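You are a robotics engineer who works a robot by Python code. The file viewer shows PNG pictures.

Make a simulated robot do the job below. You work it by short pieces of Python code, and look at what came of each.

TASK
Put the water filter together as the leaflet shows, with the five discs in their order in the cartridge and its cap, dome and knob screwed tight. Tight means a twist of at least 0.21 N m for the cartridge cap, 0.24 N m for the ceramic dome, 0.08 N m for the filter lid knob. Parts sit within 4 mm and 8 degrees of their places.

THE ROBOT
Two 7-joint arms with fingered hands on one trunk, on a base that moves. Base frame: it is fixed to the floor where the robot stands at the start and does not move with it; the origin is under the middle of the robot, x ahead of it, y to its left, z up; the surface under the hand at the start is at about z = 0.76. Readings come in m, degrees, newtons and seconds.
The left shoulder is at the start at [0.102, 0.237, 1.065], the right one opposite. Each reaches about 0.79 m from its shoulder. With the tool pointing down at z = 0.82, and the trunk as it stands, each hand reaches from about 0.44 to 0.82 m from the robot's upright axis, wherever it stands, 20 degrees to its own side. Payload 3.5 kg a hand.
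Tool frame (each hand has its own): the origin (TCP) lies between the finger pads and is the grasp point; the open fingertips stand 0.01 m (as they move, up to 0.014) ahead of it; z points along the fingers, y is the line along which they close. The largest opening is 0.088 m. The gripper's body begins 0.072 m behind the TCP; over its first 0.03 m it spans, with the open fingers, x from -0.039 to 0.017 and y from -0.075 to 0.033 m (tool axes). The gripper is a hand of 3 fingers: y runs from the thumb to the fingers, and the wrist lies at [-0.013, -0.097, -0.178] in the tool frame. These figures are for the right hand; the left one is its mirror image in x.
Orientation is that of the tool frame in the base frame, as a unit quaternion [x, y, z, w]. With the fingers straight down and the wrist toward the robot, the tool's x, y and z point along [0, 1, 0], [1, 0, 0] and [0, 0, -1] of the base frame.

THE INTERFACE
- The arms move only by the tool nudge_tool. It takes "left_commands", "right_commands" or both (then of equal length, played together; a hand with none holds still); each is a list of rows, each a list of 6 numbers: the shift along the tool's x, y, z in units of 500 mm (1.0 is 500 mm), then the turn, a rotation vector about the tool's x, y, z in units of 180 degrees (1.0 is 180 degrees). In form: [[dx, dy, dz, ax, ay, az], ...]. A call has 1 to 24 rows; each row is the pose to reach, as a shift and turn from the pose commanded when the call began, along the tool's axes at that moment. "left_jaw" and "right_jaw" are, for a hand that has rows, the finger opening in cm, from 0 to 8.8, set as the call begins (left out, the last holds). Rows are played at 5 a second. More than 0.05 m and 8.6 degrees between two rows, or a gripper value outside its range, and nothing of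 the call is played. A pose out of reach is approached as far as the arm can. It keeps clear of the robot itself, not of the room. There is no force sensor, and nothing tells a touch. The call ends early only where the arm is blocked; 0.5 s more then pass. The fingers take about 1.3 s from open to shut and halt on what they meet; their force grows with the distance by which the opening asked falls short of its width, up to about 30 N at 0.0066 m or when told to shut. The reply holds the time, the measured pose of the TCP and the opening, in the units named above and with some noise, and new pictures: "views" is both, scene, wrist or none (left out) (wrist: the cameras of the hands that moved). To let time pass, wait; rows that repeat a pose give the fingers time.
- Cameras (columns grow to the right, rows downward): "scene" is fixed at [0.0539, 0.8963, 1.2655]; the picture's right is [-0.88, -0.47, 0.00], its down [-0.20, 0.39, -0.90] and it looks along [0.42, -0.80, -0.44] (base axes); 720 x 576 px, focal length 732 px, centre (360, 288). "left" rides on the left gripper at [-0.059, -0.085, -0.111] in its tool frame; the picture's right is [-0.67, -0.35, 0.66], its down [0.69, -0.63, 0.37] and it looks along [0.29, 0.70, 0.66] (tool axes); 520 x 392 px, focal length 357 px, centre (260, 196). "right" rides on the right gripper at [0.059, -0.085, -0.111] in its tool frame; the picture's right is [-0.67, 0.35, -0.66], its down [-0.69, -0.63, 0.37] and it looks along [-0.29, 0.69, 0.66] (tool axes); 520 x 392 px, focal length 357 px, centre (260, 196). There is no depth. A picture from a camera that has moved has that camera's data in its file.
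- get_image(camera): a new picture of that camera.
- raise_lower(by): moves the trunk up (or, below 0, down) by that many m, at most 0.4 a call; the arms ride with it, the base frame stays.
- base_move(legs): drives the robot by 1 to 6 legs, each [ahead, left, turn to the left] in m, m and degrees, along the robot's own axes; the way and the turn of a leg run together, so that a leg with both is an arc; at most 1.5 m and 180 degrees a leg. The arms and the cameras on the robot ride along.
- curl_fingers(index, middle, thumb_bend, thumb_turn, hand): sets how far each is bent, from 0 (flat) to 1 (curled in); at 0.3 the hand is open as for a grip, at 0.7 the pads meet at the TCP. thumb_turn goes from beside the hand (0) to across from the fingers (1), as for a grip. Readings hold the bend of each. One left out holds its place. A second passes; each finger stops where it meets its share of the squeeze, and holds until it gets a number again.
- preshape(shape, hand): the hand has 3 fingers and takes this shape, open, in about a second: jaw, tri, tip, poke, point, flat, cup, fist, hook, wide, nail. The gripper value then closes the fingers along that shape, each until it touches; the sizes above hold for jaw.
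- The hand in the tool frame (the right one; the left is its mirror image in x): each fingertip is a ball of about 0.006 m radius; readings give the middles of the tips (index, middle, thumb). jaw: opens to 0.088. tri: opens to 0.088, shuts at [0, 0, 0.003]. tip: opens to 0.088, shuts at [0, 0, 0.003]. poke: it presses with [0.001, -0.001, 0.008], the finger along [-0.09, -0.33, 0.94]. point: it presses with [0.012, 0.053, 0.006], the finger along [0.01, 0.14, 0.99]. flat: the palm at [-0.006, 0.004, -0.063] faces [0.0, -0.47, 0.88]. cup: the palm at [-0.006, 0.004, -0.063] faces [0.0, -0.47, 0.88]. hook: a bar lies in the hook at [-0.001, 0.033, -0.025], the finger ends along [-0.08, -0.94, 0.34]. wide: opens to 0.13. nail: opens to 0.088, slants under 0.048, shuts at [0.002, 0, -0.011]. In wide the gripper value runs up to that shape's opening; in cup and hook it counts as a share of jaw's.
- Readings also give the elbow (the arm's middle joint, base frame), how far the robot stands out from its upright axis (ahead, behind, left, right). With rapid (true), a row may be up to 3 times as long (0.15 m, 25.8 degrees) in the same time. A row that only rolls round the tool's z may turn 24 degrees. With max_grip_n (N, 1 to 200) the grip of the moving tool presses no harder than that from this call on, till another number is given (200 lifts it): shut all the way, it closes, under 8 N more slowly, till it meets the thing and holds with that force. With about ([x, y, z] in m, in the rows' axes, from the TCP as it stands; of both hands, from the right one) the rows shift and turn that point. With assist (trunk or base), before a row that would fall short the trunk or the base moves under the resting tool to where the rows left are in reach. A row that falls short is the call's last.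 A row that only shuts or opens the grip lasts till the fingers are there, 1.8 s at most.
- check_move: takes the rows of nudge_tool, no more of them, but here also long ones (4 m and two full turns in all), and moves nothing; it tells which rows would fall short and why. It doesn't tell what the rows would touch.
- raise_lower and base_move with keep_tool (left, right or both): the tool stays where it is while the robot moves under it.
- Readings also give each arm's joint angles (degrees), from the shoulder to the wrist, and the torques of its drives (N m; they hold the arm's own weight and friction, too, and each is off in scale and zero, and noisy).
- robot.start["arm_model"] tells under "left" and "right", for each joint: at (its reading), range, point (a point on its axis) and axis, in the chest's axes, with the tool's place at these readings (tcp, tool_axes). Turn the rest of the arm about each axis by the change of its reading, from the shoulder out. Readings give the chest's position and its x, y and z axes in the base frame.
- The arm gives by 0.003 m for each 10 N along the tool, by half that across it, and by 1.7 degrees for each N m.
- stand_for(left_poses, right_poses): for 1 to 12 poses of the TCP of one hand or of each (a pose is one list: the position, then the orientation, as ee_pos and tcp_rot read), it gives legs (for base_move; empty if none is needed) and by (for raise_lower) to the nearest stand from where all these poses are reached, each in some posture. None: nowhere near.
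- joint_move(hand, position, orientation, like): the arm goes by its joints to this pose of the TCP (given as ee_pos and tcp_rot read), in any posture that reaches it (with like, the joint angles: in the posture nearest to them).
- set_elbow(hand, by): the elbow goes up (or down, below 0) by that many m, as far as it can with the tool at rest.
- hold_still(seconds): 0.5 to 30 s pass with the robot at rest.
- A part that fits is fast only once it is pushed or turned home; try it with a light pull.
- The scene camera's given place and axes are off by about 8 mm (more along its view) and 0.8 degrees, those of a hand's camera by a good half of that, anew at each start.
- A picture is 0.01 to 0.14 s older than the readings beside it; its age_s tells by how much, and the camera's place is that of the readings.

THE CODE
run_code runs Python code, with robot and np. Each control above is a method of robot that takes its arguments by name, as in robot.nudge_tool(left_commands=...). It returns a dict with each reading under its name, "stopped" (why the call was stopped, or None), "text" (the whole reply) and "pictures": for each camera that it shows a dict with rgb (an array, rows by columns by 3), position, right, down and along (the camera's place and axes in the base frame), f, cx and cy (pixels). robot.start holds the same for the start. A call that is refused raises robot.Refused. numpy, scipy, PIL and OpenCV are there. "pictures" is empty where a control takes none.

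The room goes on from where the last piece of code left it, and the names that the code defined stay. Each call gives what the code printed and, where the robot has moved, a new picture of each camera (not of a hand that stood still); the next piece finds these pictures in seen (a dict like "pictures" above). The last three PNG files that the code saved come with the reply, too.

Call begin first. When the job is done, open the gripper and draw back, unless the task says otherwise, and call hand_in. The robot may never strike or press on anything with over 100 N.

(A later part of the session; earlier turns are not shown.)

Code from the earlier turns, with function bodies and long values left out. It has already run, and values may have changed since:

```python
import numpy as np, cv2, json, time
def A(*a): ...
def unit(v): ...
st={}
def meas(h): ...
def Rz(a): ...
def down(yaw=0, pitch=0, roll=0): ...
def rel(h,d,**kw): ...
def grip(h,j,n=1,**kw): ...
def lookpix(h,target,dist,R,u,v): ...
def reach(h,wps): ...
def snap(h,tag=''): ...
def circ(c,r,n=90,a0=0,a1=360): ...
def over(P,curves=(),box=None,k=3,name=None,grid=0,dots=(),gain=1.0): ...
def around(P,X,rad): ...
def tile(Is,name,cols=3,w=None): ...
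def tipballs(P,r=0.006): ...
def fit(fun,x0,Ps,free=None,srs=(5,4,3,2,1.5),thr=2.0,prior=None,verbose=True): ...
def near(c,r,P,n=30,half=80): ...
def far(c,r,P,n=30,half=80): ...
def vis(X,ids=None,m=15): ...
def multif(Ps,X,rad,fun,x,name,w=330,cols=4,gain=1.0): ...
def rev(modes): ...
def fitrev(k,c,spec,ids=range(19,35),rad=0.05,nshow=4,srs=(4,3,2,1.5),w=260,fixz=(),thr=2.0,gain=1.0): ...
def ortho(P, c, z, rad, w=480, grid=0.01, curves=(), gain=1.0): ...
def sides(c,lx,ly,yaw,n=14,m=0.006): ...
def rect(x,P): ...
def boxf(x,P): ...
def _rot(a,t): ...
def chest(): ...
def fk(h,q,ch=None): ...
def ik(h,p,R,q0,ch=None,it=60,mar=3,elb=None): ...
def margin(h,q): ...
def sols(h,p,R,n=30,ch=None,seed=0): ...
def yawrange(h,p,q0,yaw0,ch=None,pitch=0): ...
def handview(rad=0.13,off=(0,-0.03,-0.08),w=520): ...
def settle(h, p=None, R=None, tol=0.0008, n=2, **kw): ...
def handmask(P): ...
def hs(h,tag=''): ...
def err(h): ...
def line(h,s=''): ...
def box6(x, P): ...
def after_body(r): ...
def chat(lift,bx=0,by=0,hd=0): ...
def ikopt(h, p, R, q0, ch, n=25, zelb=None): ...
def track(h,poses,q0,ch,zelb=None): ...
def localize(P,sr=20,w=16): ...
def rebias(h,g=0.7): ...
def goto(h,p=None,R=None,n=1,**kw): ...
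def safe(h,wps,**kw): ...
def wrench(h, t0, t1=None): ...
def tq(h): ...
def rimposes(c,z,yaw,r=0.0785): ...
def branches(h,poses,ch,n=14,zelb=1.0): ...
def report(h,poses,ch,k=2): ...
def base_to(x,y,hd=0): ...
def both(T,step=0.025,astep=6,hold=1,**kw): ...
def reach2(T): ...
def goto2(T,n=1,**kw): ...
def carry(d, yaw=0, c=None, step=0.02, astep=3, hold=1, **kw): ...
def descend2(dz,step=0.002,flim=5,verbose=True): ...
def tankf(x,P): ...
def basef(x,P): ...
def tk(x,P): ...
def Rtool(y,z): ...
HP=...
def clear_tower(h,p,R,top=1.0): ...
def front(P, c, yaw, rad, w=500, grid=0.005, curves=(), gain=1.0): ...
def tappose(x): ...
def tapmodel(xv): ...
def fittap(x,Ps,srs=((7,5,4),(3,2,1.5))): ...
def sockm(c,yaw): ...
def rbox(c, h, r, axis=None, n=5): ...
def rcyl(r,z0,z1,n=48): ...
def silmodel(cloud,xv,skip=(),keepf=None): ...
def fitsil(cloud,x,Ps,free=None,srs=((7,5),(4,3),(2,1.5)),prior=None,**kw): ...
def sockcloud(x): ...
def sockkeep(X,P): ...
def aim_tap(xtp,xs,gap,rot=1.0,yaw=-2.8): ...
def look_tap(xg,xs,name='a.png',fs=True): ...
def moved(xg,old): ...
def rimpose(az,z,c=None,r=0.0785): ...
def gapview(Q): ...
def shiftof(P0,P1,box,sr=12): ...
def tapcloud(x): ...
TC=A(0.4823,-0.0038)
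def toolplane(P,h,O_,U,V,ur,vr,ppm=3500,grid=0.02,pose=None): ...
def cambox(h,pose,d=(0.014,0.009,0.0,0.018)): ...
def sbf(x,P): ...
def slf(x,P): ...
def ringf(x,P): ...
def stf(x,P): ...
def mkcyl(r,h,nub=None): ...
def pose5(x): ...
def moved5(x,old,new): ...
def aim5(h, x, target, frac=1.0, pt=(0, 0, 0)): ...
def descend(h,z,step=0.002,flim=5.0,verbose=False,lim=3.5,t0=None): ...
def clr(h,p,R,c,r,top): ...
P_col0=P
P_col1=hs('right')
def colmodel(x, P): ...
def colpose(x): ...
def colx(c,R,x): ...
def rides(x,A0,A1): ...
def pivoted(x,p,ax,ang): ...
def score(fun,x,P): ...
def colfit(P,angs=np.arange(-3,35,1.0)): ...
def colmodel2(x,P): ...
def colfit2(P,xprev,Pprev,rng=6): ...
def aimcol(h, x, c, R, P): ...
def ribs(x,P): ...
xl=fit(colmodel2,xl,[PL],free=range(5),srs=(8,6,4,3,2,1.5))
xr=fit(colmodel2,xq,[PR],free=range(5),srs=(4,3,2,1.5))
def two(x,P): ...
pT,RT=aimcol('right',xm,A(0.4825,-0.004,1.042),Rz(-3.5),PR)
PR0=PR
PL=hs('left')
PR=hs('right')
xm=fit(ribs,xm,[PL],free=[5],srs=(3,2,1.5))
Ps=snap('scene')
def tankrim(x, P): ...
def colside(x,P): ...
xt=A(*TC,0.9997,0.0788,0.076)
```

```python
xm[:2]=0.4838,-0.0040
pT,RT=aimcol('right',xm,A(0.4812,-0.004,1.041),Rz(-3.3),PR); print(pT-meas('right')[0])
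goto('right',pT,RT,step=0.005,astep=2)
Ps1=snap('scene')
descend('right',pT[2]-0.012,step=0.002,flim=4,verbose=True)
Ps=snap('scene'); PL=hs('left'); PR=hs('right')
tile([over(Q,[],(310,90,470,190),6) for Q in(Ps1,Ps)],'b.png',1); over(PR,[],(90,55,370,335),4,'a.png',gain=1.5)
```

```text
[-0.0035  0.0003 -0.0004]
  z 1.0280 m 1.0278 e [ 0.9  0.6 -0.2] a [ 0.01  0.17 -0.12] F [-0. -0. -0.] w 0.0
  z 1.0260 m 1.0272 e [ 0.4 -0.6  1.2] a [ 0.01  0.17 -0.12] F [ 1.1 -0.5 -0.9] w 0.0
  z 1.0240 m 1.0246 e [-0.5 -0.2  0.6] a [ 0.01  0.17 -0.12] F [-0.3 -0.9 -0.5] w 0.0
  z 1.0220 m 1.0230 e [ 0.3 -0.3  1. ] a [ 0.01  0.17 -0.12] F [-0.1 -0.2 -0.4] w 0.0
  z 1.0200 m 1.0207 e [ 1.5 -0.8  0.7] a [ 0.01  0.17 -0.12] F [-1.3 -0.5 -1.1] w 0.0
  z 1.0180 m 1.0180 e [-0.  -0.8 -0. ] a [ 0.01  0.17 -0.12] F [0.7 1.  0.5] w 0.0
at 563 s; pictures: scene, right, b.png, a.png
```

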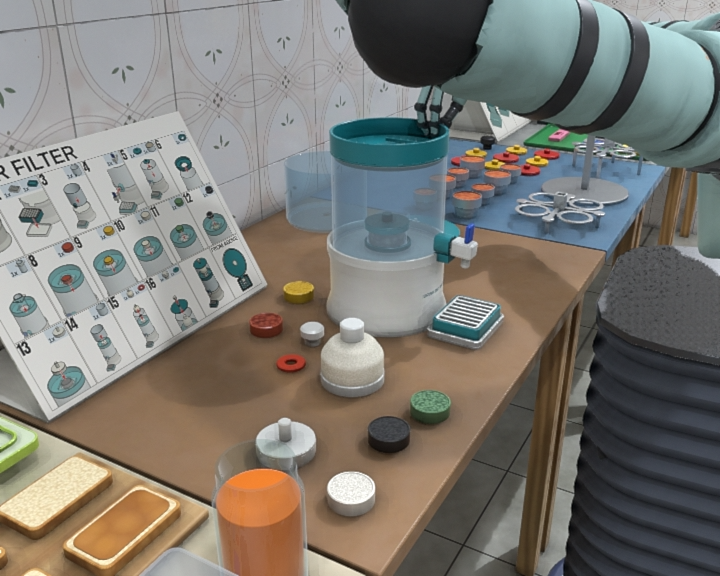

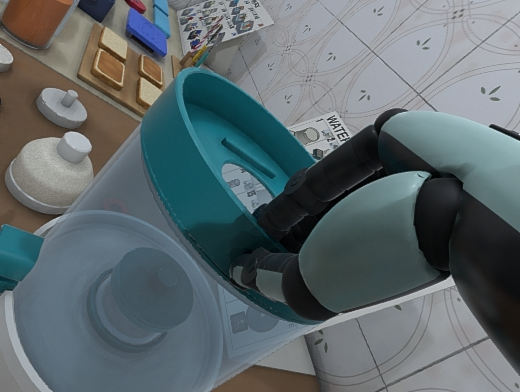

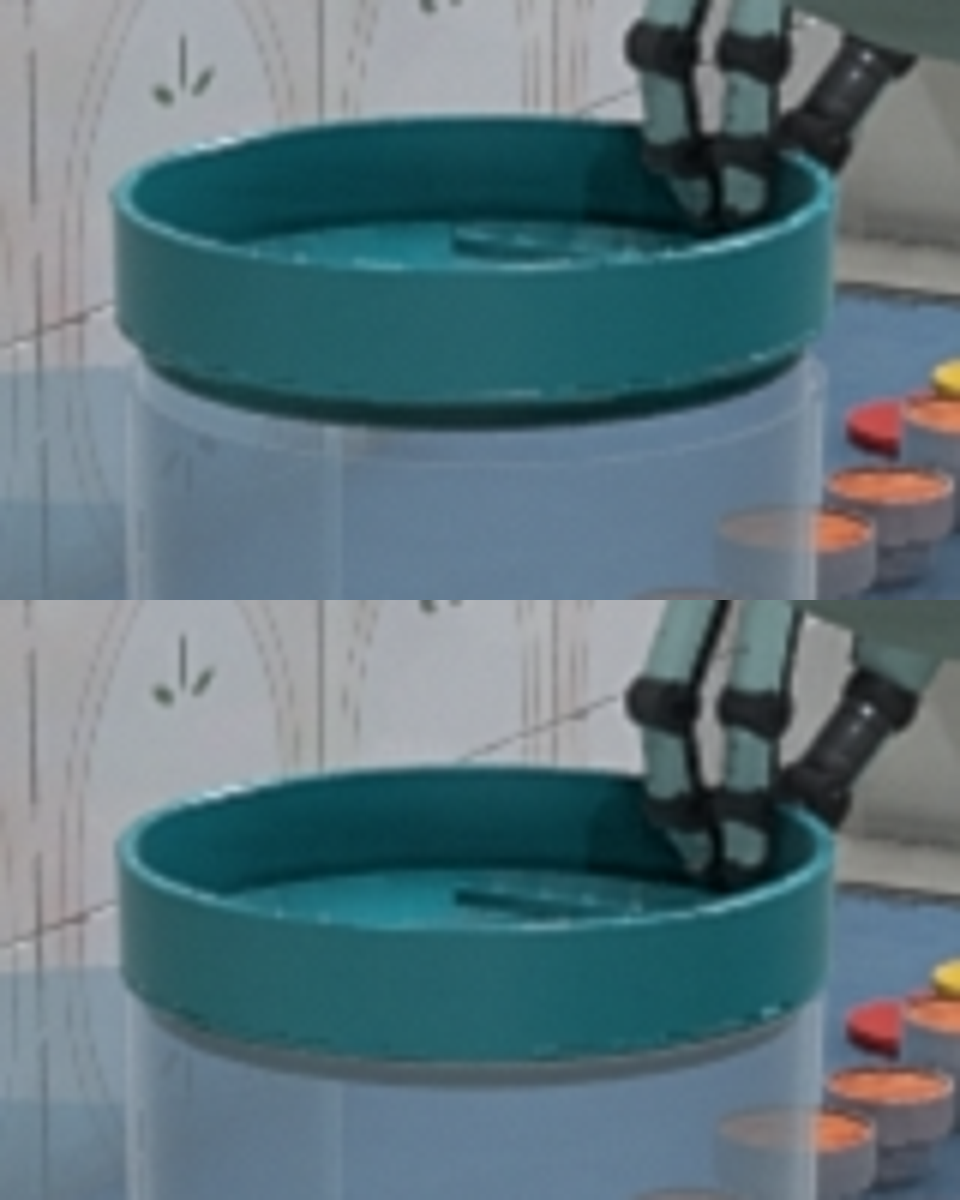

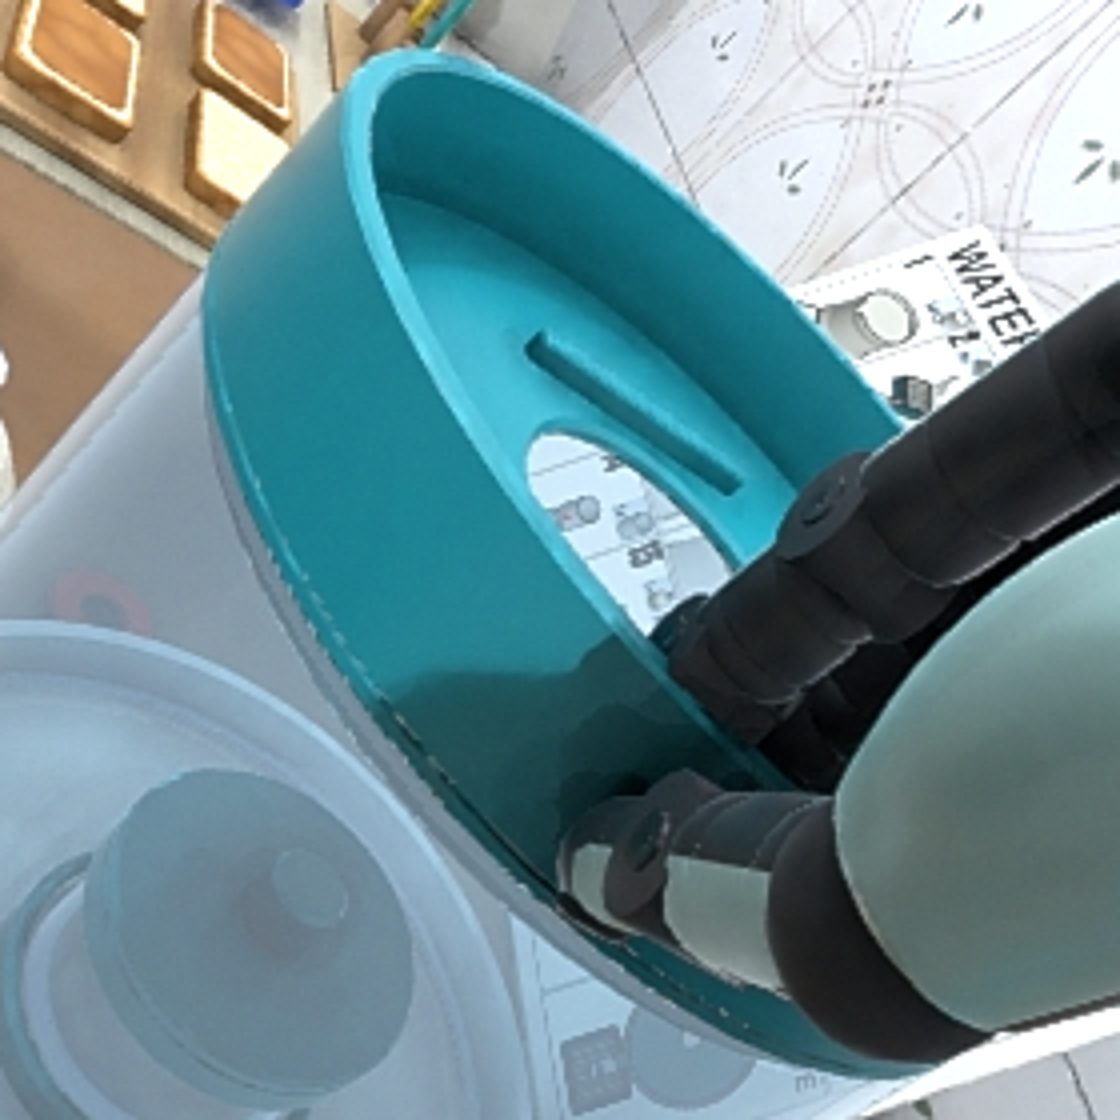

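```python
descend('right',1.011,step=0.0015,flim=3,verbose=True,t0=descend.t0)
Ps1=snap('scene')
grip('right',1.2,3); grip('right',3.0,3)
rel('right',(0,0,0.05),step=0.012,quiet=True)
R=down(50); pR=lookpix('right',A(*TC,1.02),0.25,R,150,120); print(pR,clear_tower('right',pR,R,1.03))
safe('right',[(pR+A(0,0,0.01),R)]); goto('right',pR,R)
Ps=snap('scene'); PL=hs('left'); PR=hs('right')
xm[:5]=0.4812,-0.004,1.028,0,0
xm=fit(colmodel2,xm,[PL,PR],free=range(5),srs=(6,4,3,2,1.5)); xm=fit(ribs,xm,[PL,PR],free=[5],srs=(3,2,1.5))
tile([over(Q,[],(310,90,470,190),6) for Q in(Ps1,Ps)],'b.png',1); over(PR,colmodel2(xm,PR)+ribs(xm,PR),None,2,'a.png',gain=1.2)
```

```text
z 1.0165 m 1.0188 e [ 0.1 -1.6  2.3] a [ 0.11  0.12 -0.01] F [-0.2  3.3  2.2] w 0.0
  z 1.0150 m 1.0183 e [-0.  -1.8  3.3] a [ 0.08 -0.01  0.08] F [-0.1  0.9  6.3] w 0.0
CONTACT z 1.0150 meas [ 0.4408 -0.0721  1.0183] e [-0.  -1.8  3.3] a [ 0.08 -0.01  0.08] F [-0.1  0.9  6.3] T [ 0.12 -0.1  -0.04]
[ 0.4833 -0.1169  1.0917] 0.05173901716963769
   n 415 med 0.37 [ 0.4803 -0.0037  1.0273  0.1896 -0.2764 -2.7067  0.0802  0.0767  0.0272  0.0286  0.0367  0.025   0.0043  0.0001  0.028 ]
   n 126 med 0.28 [ 0.4803 -0.0037  1.0273  0.1896 -0.2764 -3.4742  0.0802  0.0767  0.0272  0.0286  0.0367  0.025   0.0043  0.0001  0.028 ]
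at 571 s; pictures: scene, right, b.png, a.png
```

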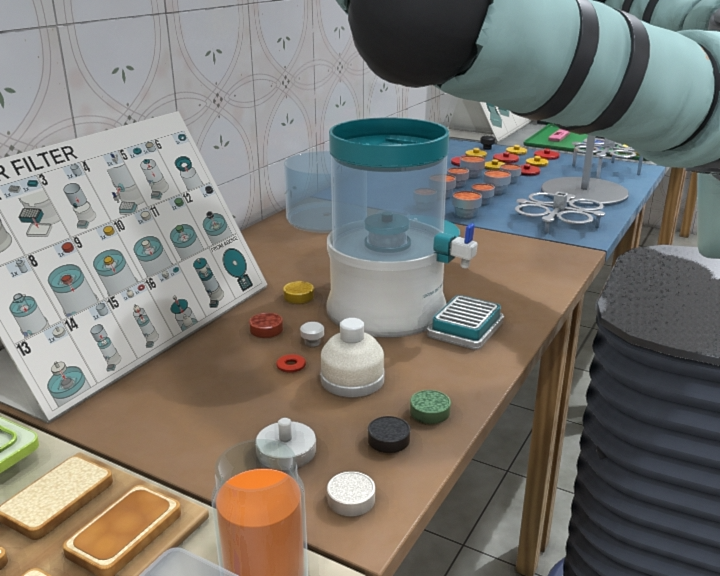

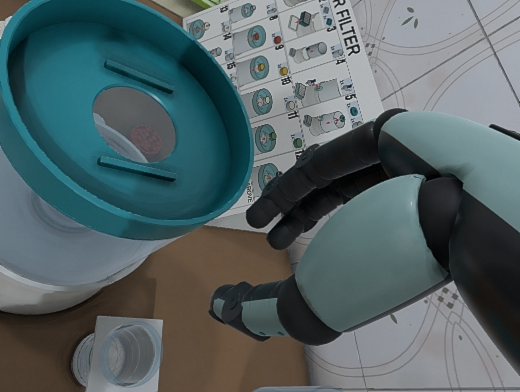

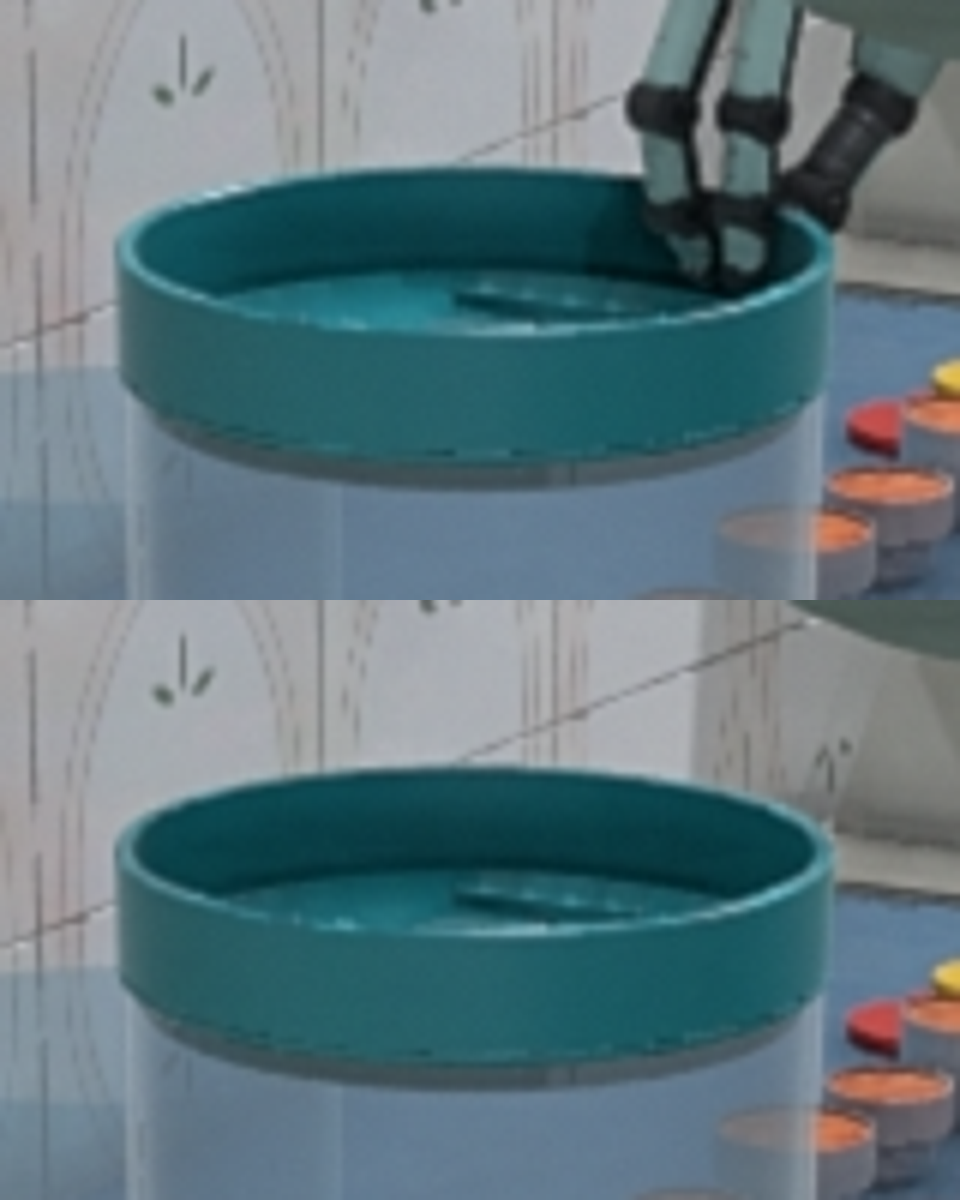

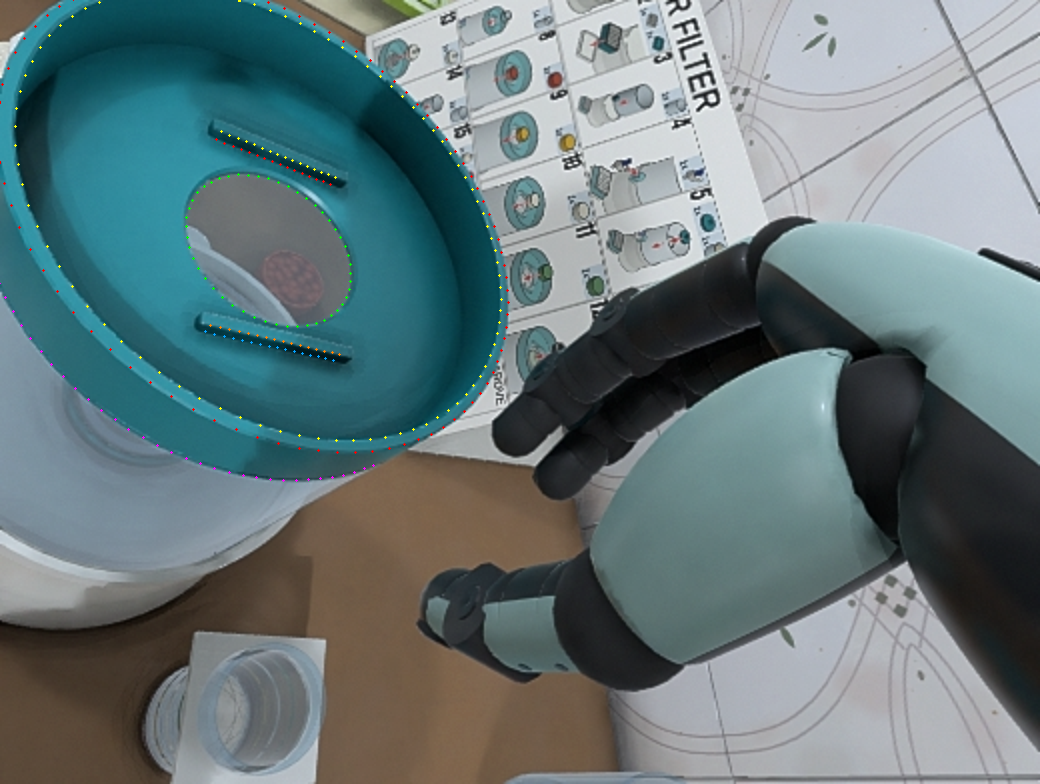

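```python
TC=A(0.4808,-0.0038); XCOL=xm.copy()
KC=A(0.539,-0.1465)
R=down(81)
for z in(0.95,0.90,0.852): print(z,clear_tower('right',A(*KC,z),R,1.03))
print(HP['right'])
poses=[(A(*KC,1.06),R),(A(*KC,0.852),R),(A(*KC,1.15),R),(A(*TC,1.15),down(86.5)),(A(*TC,1.013),down(86.5))]
t=track('right',poses,st['right_joint angles'],chest()); print([(int(margin('right',q).min()),int(margin('right',q).argmin())+1,fk('right',q)[2][3].round(2)) for q in t]); print(reach('right',poses))
safe('right',[(A(0.56,-0.18,1.09),R),(A(0.56,-0.18,0.93),R)]); goto('right',A(0.56,-0.18,0.93),R); K1=hs('right')
goto('right',A(0.61,-0.17,0.87),R); K2=hs('right')
tile([over(Q,[],around(Q,A(*KC,0.82),0.075),4,gain=1.2) for Q in(K1,K2)],'a.png',2,900)
```

```text
0.95 0.025818095191467466
0.9 0.025818095191467466
0.852 0.025818095191467466
[[ 0.     0.03   0.01 ]
 [ 0.    -0.03   0.01 ]
 [ 0.     0.05  -0.03 ]
 [-0.02   0.035 -0.07 ]
 [ 0.02   0.035 -0.07 ]
 [ 0.059 -0.085 -0.105]]
[(34, 5, array([ 0.34, -0.39,  1.09])), (54, 5, array([ 0.3 , -0.4 ,  0.98])), (24, 5, array([ 0.35, -0.37,  1.15])), (32, 5, array([ 0.37, -0.3 ,  1.15])), (46, 5, array([ 0.36, -0.33,  1.08]))]
(True, 'every row is in reach\nright fingertips at the last pose, as now bent (base frame): [[0.477, 0.016, 1.01], [0.492, 0.015, 1.01], [0.479, -0.027, 1.011]]')
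at 577 s; pictures: scene, right, a.png
```

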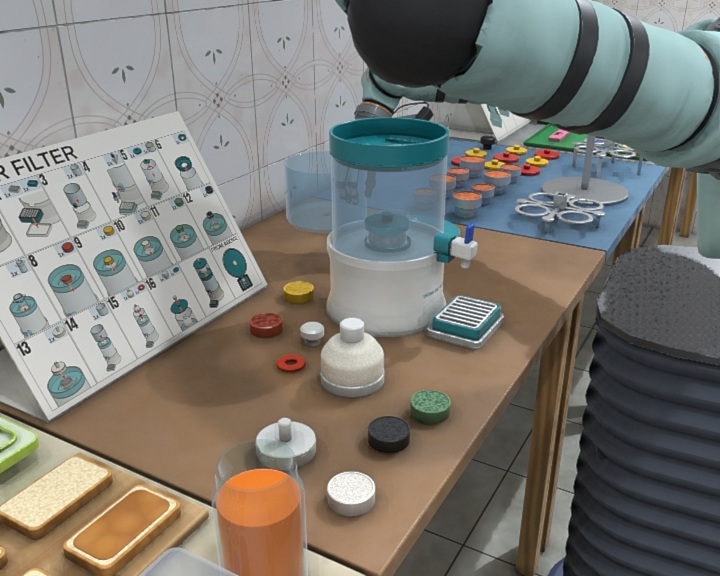

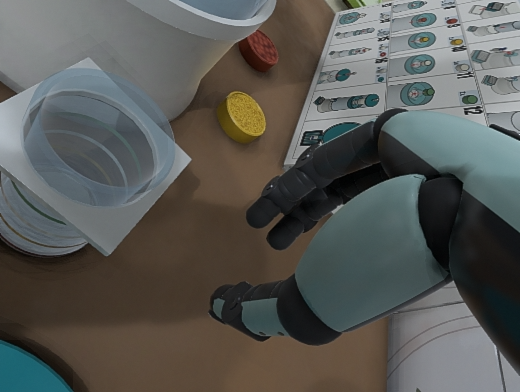

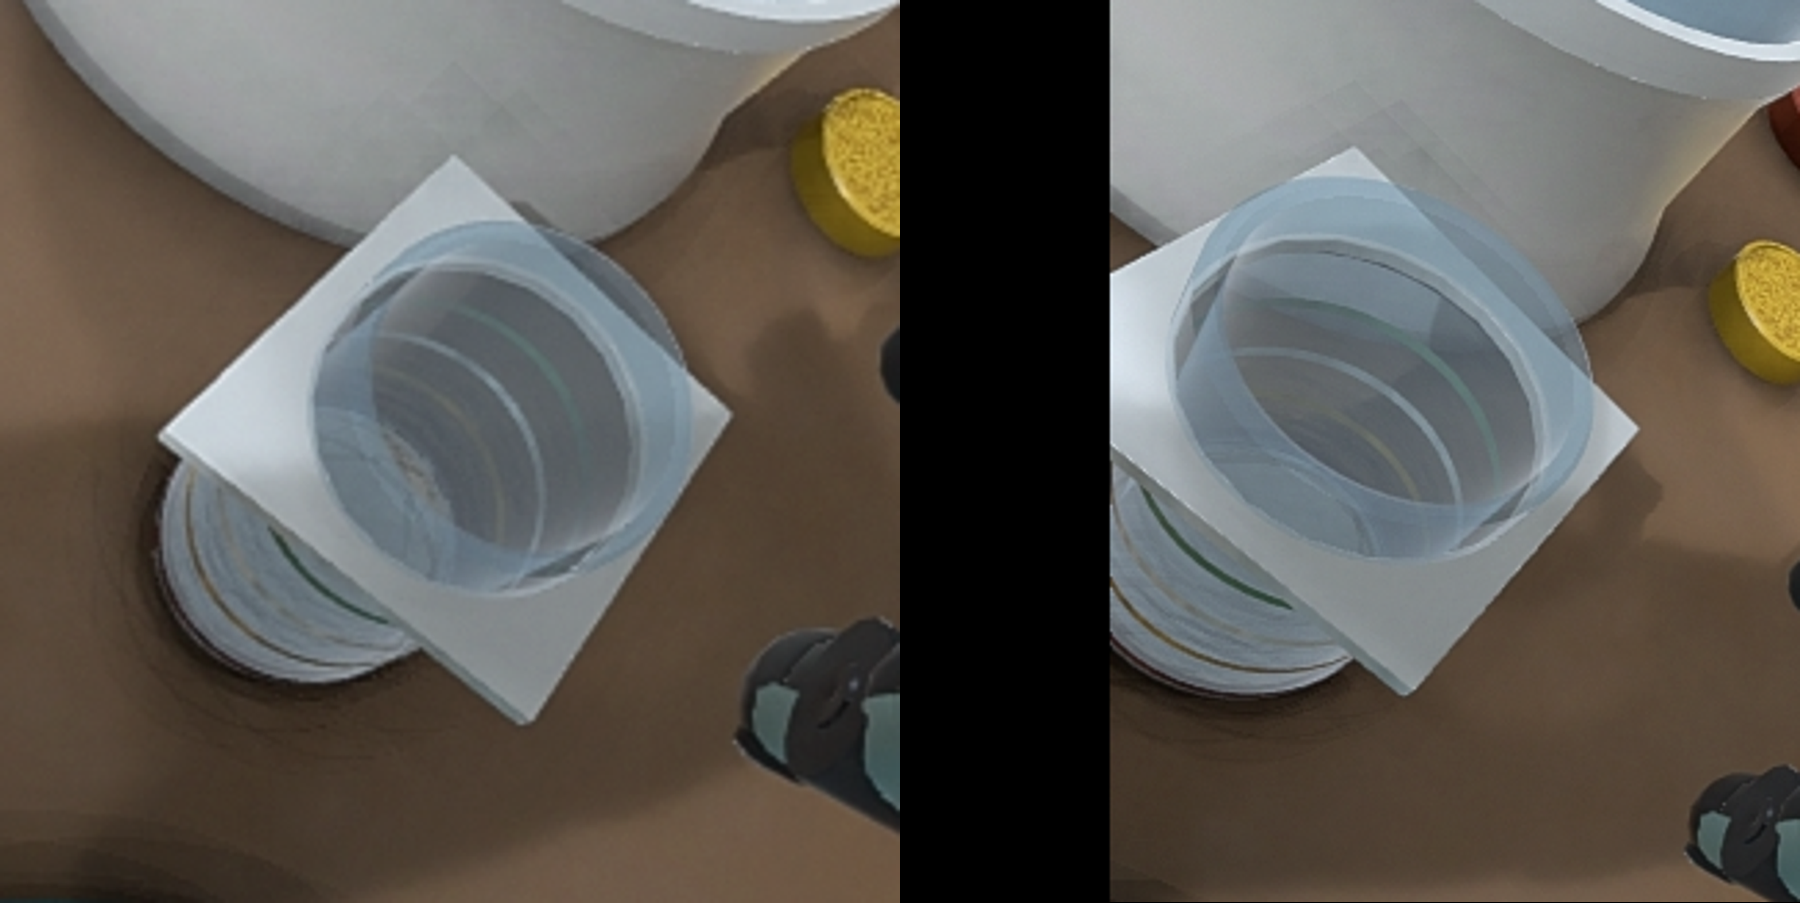

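```python
open('lib17.py','a').write('''
def cartmodel(x,P,parts='fnb'): # cx cy z(flange top) rx ry yaw | side thick rneck hneck rtube len
    c,R=colpose(x); a,th,rn,hn,rt,L_=x[6:12]; cam=R.inv().apply(P['position']-c); Q={'position':cam}; out=[]
    if 'f' in parts:
        for k in range(4):
            n=Rz(90*k).apply([1,0,0]); t=Rz(90*k).apply([0,1,0]); z=-th if cam@n>a/2 else 0
            out.append(np.linspace(n*a/2-t*(a/2-.002),n*a/2+t*(a/2-.002),22)+A(0,0,z))
    if 'n' in parts: out+=[far((0,0,hn),rn,Q,30,70),near((0,0,0),rn,Q,30,70)]
    if 'b' in parts: out.append(near((0,0,-L_),rt,Q,24,60))
    return [c+R.apply(o) for o in out]
''');exec(open('lib17.py').read())
xk=A(0.539,-0.1465,0.841,0,0,-9.2,0.066,0.003,0.028,0.015,0.027,0.082)
Ks=[K1,K2,P_col0,P_col1]
xk=fit(lambda x,P:cartmodel(x,P,'f'),xk,Ks,free=[0,1,2,5,6,7],srs=(8,6,4,3,2),prior=[.003]*3+[1,1,3]+[.002]*6)
xk=fit(lambda x,P:cartmodel(x,P,'nb'),xk,Ks[:2],free=[8,9,10,11],srs=(6,4,3,2),prior=[.003]*3+[1,1,3]+[.003]*6)
tile([over(Q,cartmodel(xk,Q),around(Q,A(*KC,0.82),0.065),4,gain=1.2) for Q in Ks[:2]],'a.png',2,900)
```

```text
n 225 med 0.20 [ 0.5369 -0.1479  0.8391  0.      0.     -9.4149  0.0656 -0.0001  0.028   0.015   0.027   0.082 ]
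   n 171 med 0.47 [ 0.5369 -0.1479  0.8391  0.      0.     -9.4149  0.0656 -0.0001  0.0263  0.0176  0.028   0.0696]
at 577 s; pictures: a.png
```

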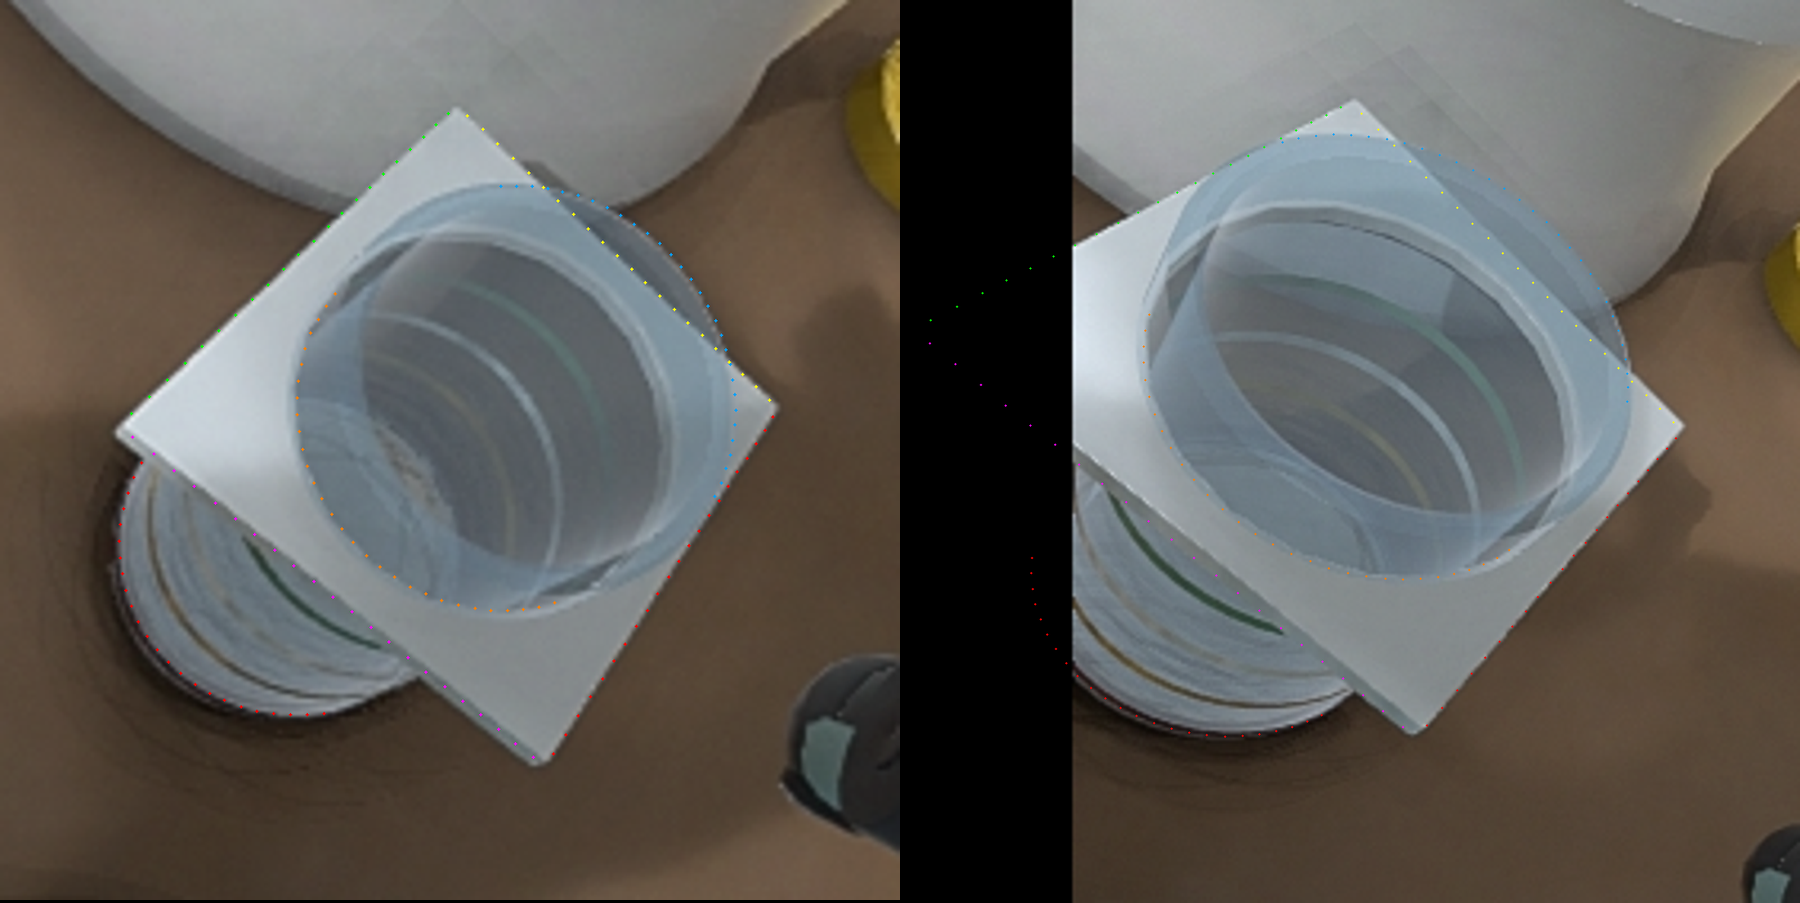

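```python
xk[7:12]=0.003,0.0267,0.017,0.0268,0.080
R=down(80.6); pk=A(0.5369,-0.1479,0.851)+R.apply([0.001,0,0])
safe('right',[(A(0.58,-0.18,0.90),R)],jaw=6.8); goto('right',pk+A(0,0,0.04),R,step=0.015)
K3=hs('right'); x3=fit(lambda x,P:cartmodel(x,P,'f'),xk,[K3],free=[0,1,5],srs=(4,3,2)); print(st['right_fingertips'])
pk[:2]+=0.5*(x3[:2]-xk[:2]); goto('right',pk+A(0,0,0.025),R)
descend('right',0.851,step=0.004,flim=4,verbose=True)
K4=hs('right'); tile([over(Q,cartmodel(xk,Q)+tipballs(Q),(60,40,420,392),3,gain=1.2) for Q in(K3,K4)],'a.png',2,900)
```

```text
n 72 med 0.26 [ 0.5364 -0.148   0.8391  0.      0.     -9.2965  0.0656  0.003   0.0267  0.017   0.0268  0.08  ]
[[0.0048, 0.039, 0.0022], [-0.0097, 0.0409, 0.0026], [0.0003, -0.041, 0.0034]]
  z 0.8720 m 0.8719 e [ 1.4 -1.6 -0.1] a [-0.48 -0.19 -0.12] F [-0. -0. -0.] w 0.0691
  z 0.8680 m 0.8675 e [ 0.9 -0.  -0.5] a [-0.48 -0.19 -0.12] F [ 0.5 -0.3  0.6] w 0.0691
  z 0.8640 m 0.8642 e [ 0.2 -0.5  0.2] a [-0.48 -0.19 -0.12] F [-0.8 -1.2 -0.1] w 0.0691
  z 0.8600 m 0.8604 e [-0.3 -0.1  0.4] a [-0.48 -0.3  -0.12] F [-1.2 -0.4  0.1] w 0.0691
  z 0.8560 m 0.8563 e [ 1.9 -0.1  0.3] a [-0.48 -0.3  -0.12] F [-0.4 -0.3 -0. ] w 0.0691
  z 0.8520 m 0.8520 e [1.8 1.3 0. ] a [-0.48 -0.19 -0.12] F [-0.7 -0.4  0.2] w 0.0691
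  z 0.8510 m 0.8509 e [ 1.7  1.4 -0.1] a [-0.48 -0.19 -0.12] F [-0.2  1.  -0.1] w 0.0691
at 584 s; pictures: scene, right, a.png
```

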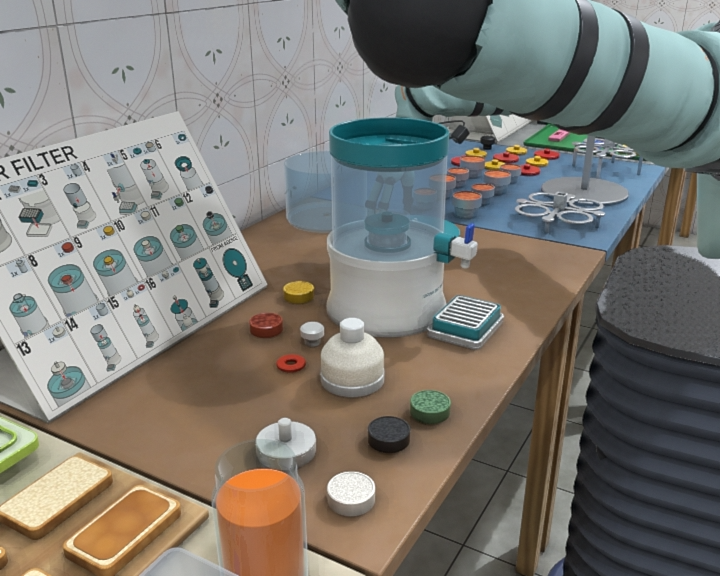

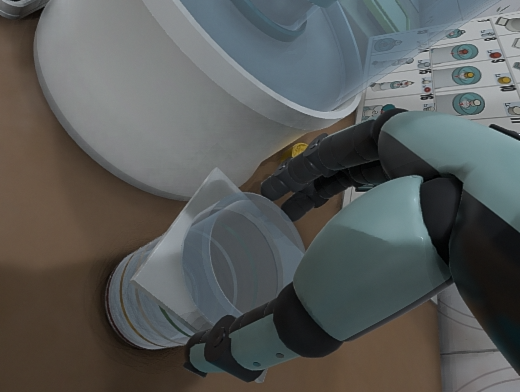

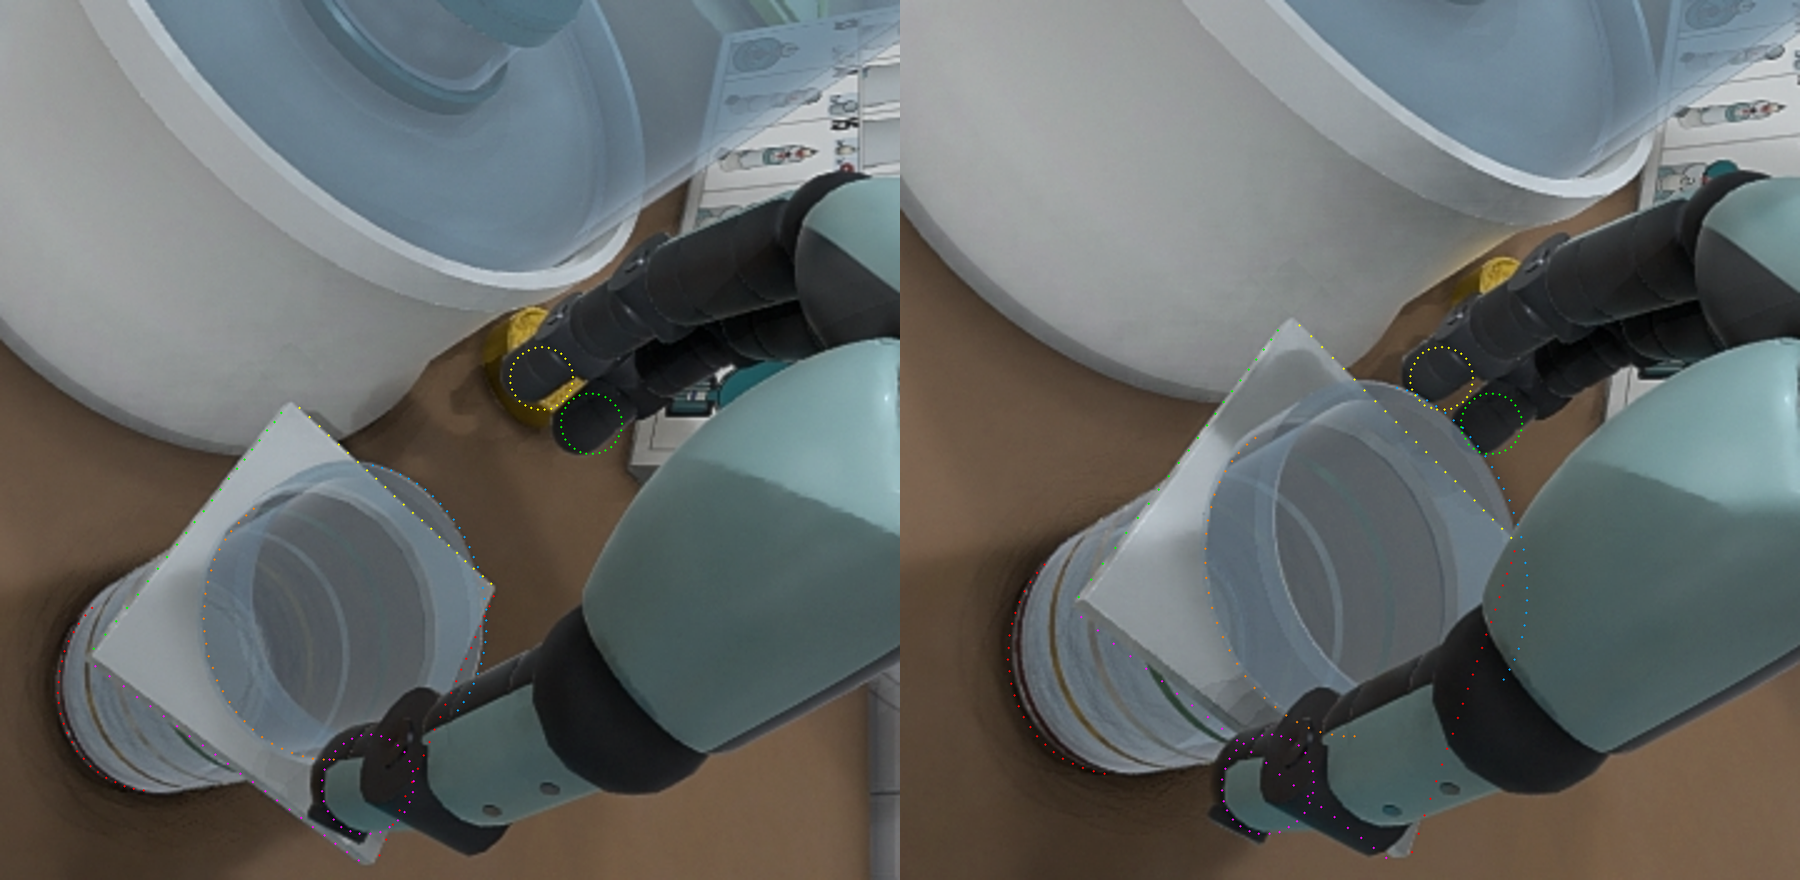

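```python
goto('right',pk,R)
grip('right',0,3,max_grip_n=14); print(st['right_grip_width'],st['right_fingertips'])
K5=hs('right'); x5=fit(cartmodel,xk,[K5],free=range(6),srs=(6,4,3,2))
rel('right',(0,0,0.012),step=0.004,hold=3,quiet=True)
K6=hs('right'); x6=fit(cartmodel,rides(x5,K5['meas'],K6['meas']),[K6],free=range(6),srs=(10,8,6,4,3,2)); print(st['right_grip_width'])
tile([over(Q,cartmodel(x,Q)+tipballs(Q),(60,100,360,392),3,gain=1.2) for Q,x in((K5,x5),(K6,x6))],'a.png',2,900)
```

```text
0.0476 [[0.0052, 0.0281, 0.0025], [-0.0086, 0.029, 0.0027], [0.0003, -0.0311, 0.0032]]
   n 94 med 0.34 [ 0.5374 -0.1485  0.8378 -0.1259 -1.886  -8.8822  0.0656  0.003   0.0267  0.017   0.0268  0.08  ]
   n 96 med 0.18 [ 0.5363 -0.1508  0.8517  0.4656  0.4312 -8.7001  0.0656  0.003   0.0267  0.017   0.0268  0.08  ]
0.0474
at 589 s; pictures: scene, right, a.png
```

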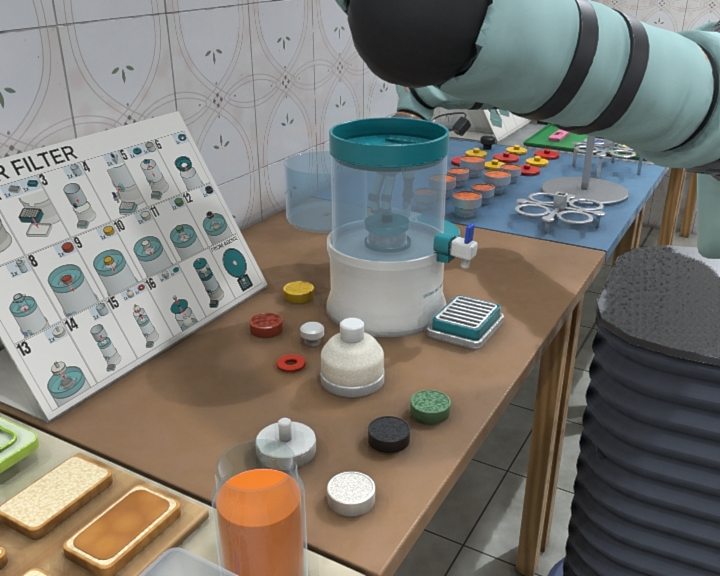

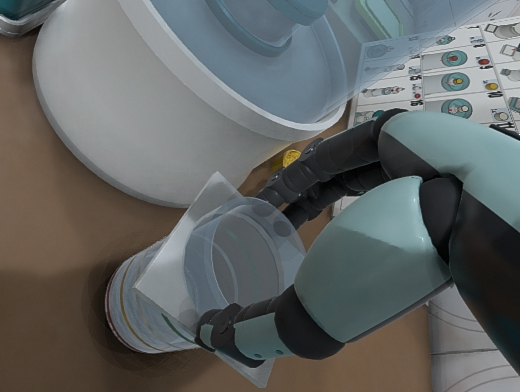

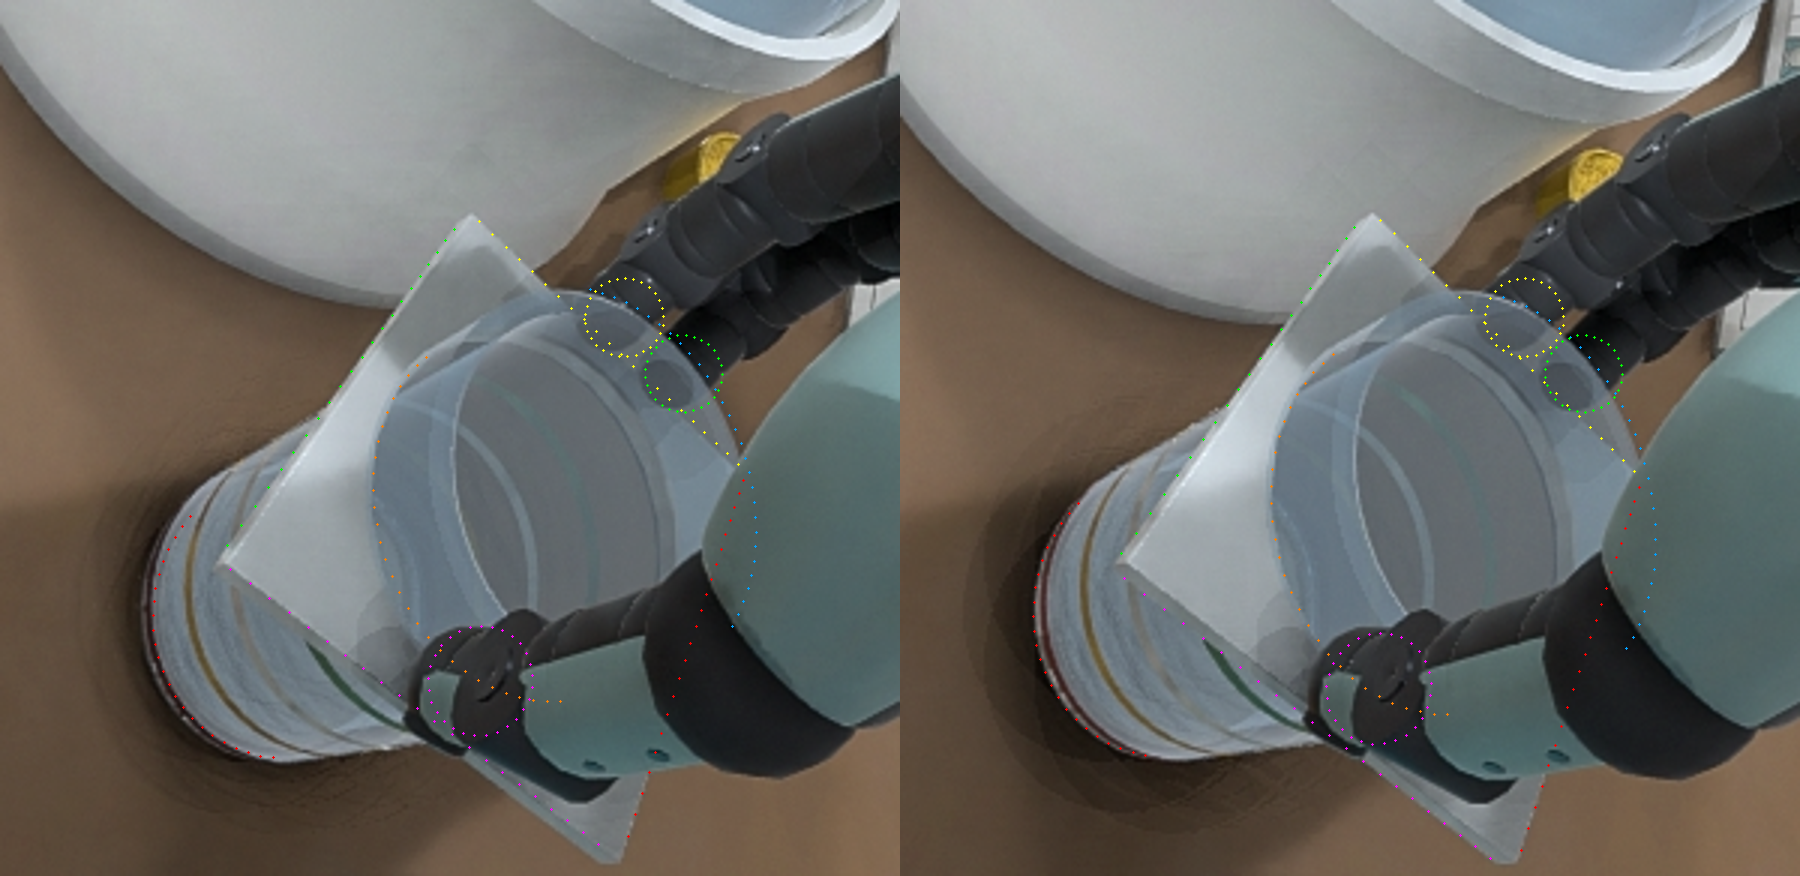

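```python
pT,RT=aimcol('right',x6,A(XCOL[0],XCOL[1],1.125),Rz(XCOL[5]),K6); print(pT)
safe('right',[(A(0.545,-0.165,0.90),R),(A(0.545,-0.165,1.14),R),(pT,RT)],step=0.02)
goto('right',pT-A(0,0,0.025),RT,step=0.01)
RL=down(-70); pL=lookpix('left',A(*TC,1.045),0.30,RL,385,115); print(pL,clear_tower('left',pL,RL,1.2))
safe('left',[(pL,RL)]); goto('left',pL,RL)
PL=hs('left'); PR=hs('right')
x7=fit(cartmodel,rides(x6,K6['meas'],PR['meas']),[PL,PR],free=range(6),srs=(6,4,3,2))
xc2=fit(colmodel2,XCOL,[PL,PR],free=range(3),srs=(4,3,2,1.5))
c,Rk=colpose(x7); print('foot',c+Rk.apply([0,0,-0.08]))
tile([over(PL,cartmodel(x7,PL)+colmodel2(xc2,PL),(240,0,520,280),4,gain=1.2),over(PR,cartmodel(x7,PR)+colmodel2(xc2,PR),(20,112,300,392),4,gain=1.2)],'a.png',2,950)
```

```text
[ 0.479  -0.0017  1.1375]
[0.5248 0.1335 1.1572] 0.021084861124718815
   n 200 med 0.48 [ 0.4809 -0.0041  1.0994 -0.0419 -0.2254 -2.277   0.0656  0.003   0.0267  0.017   0.0268  0.08  ]
   n 290 med 0.31 [ 0.4812 -0.0028  1.0287  0.1896 -0.2764 -3.4742  0.0802  0.0767  0.0272  0.0286  0.0367  0.025   0.0043  0.0001  0.028 ]
foot [ 0.4812 -0.0042  1.0194]
at 598 s; pictures: scene, right, left, a.png
```

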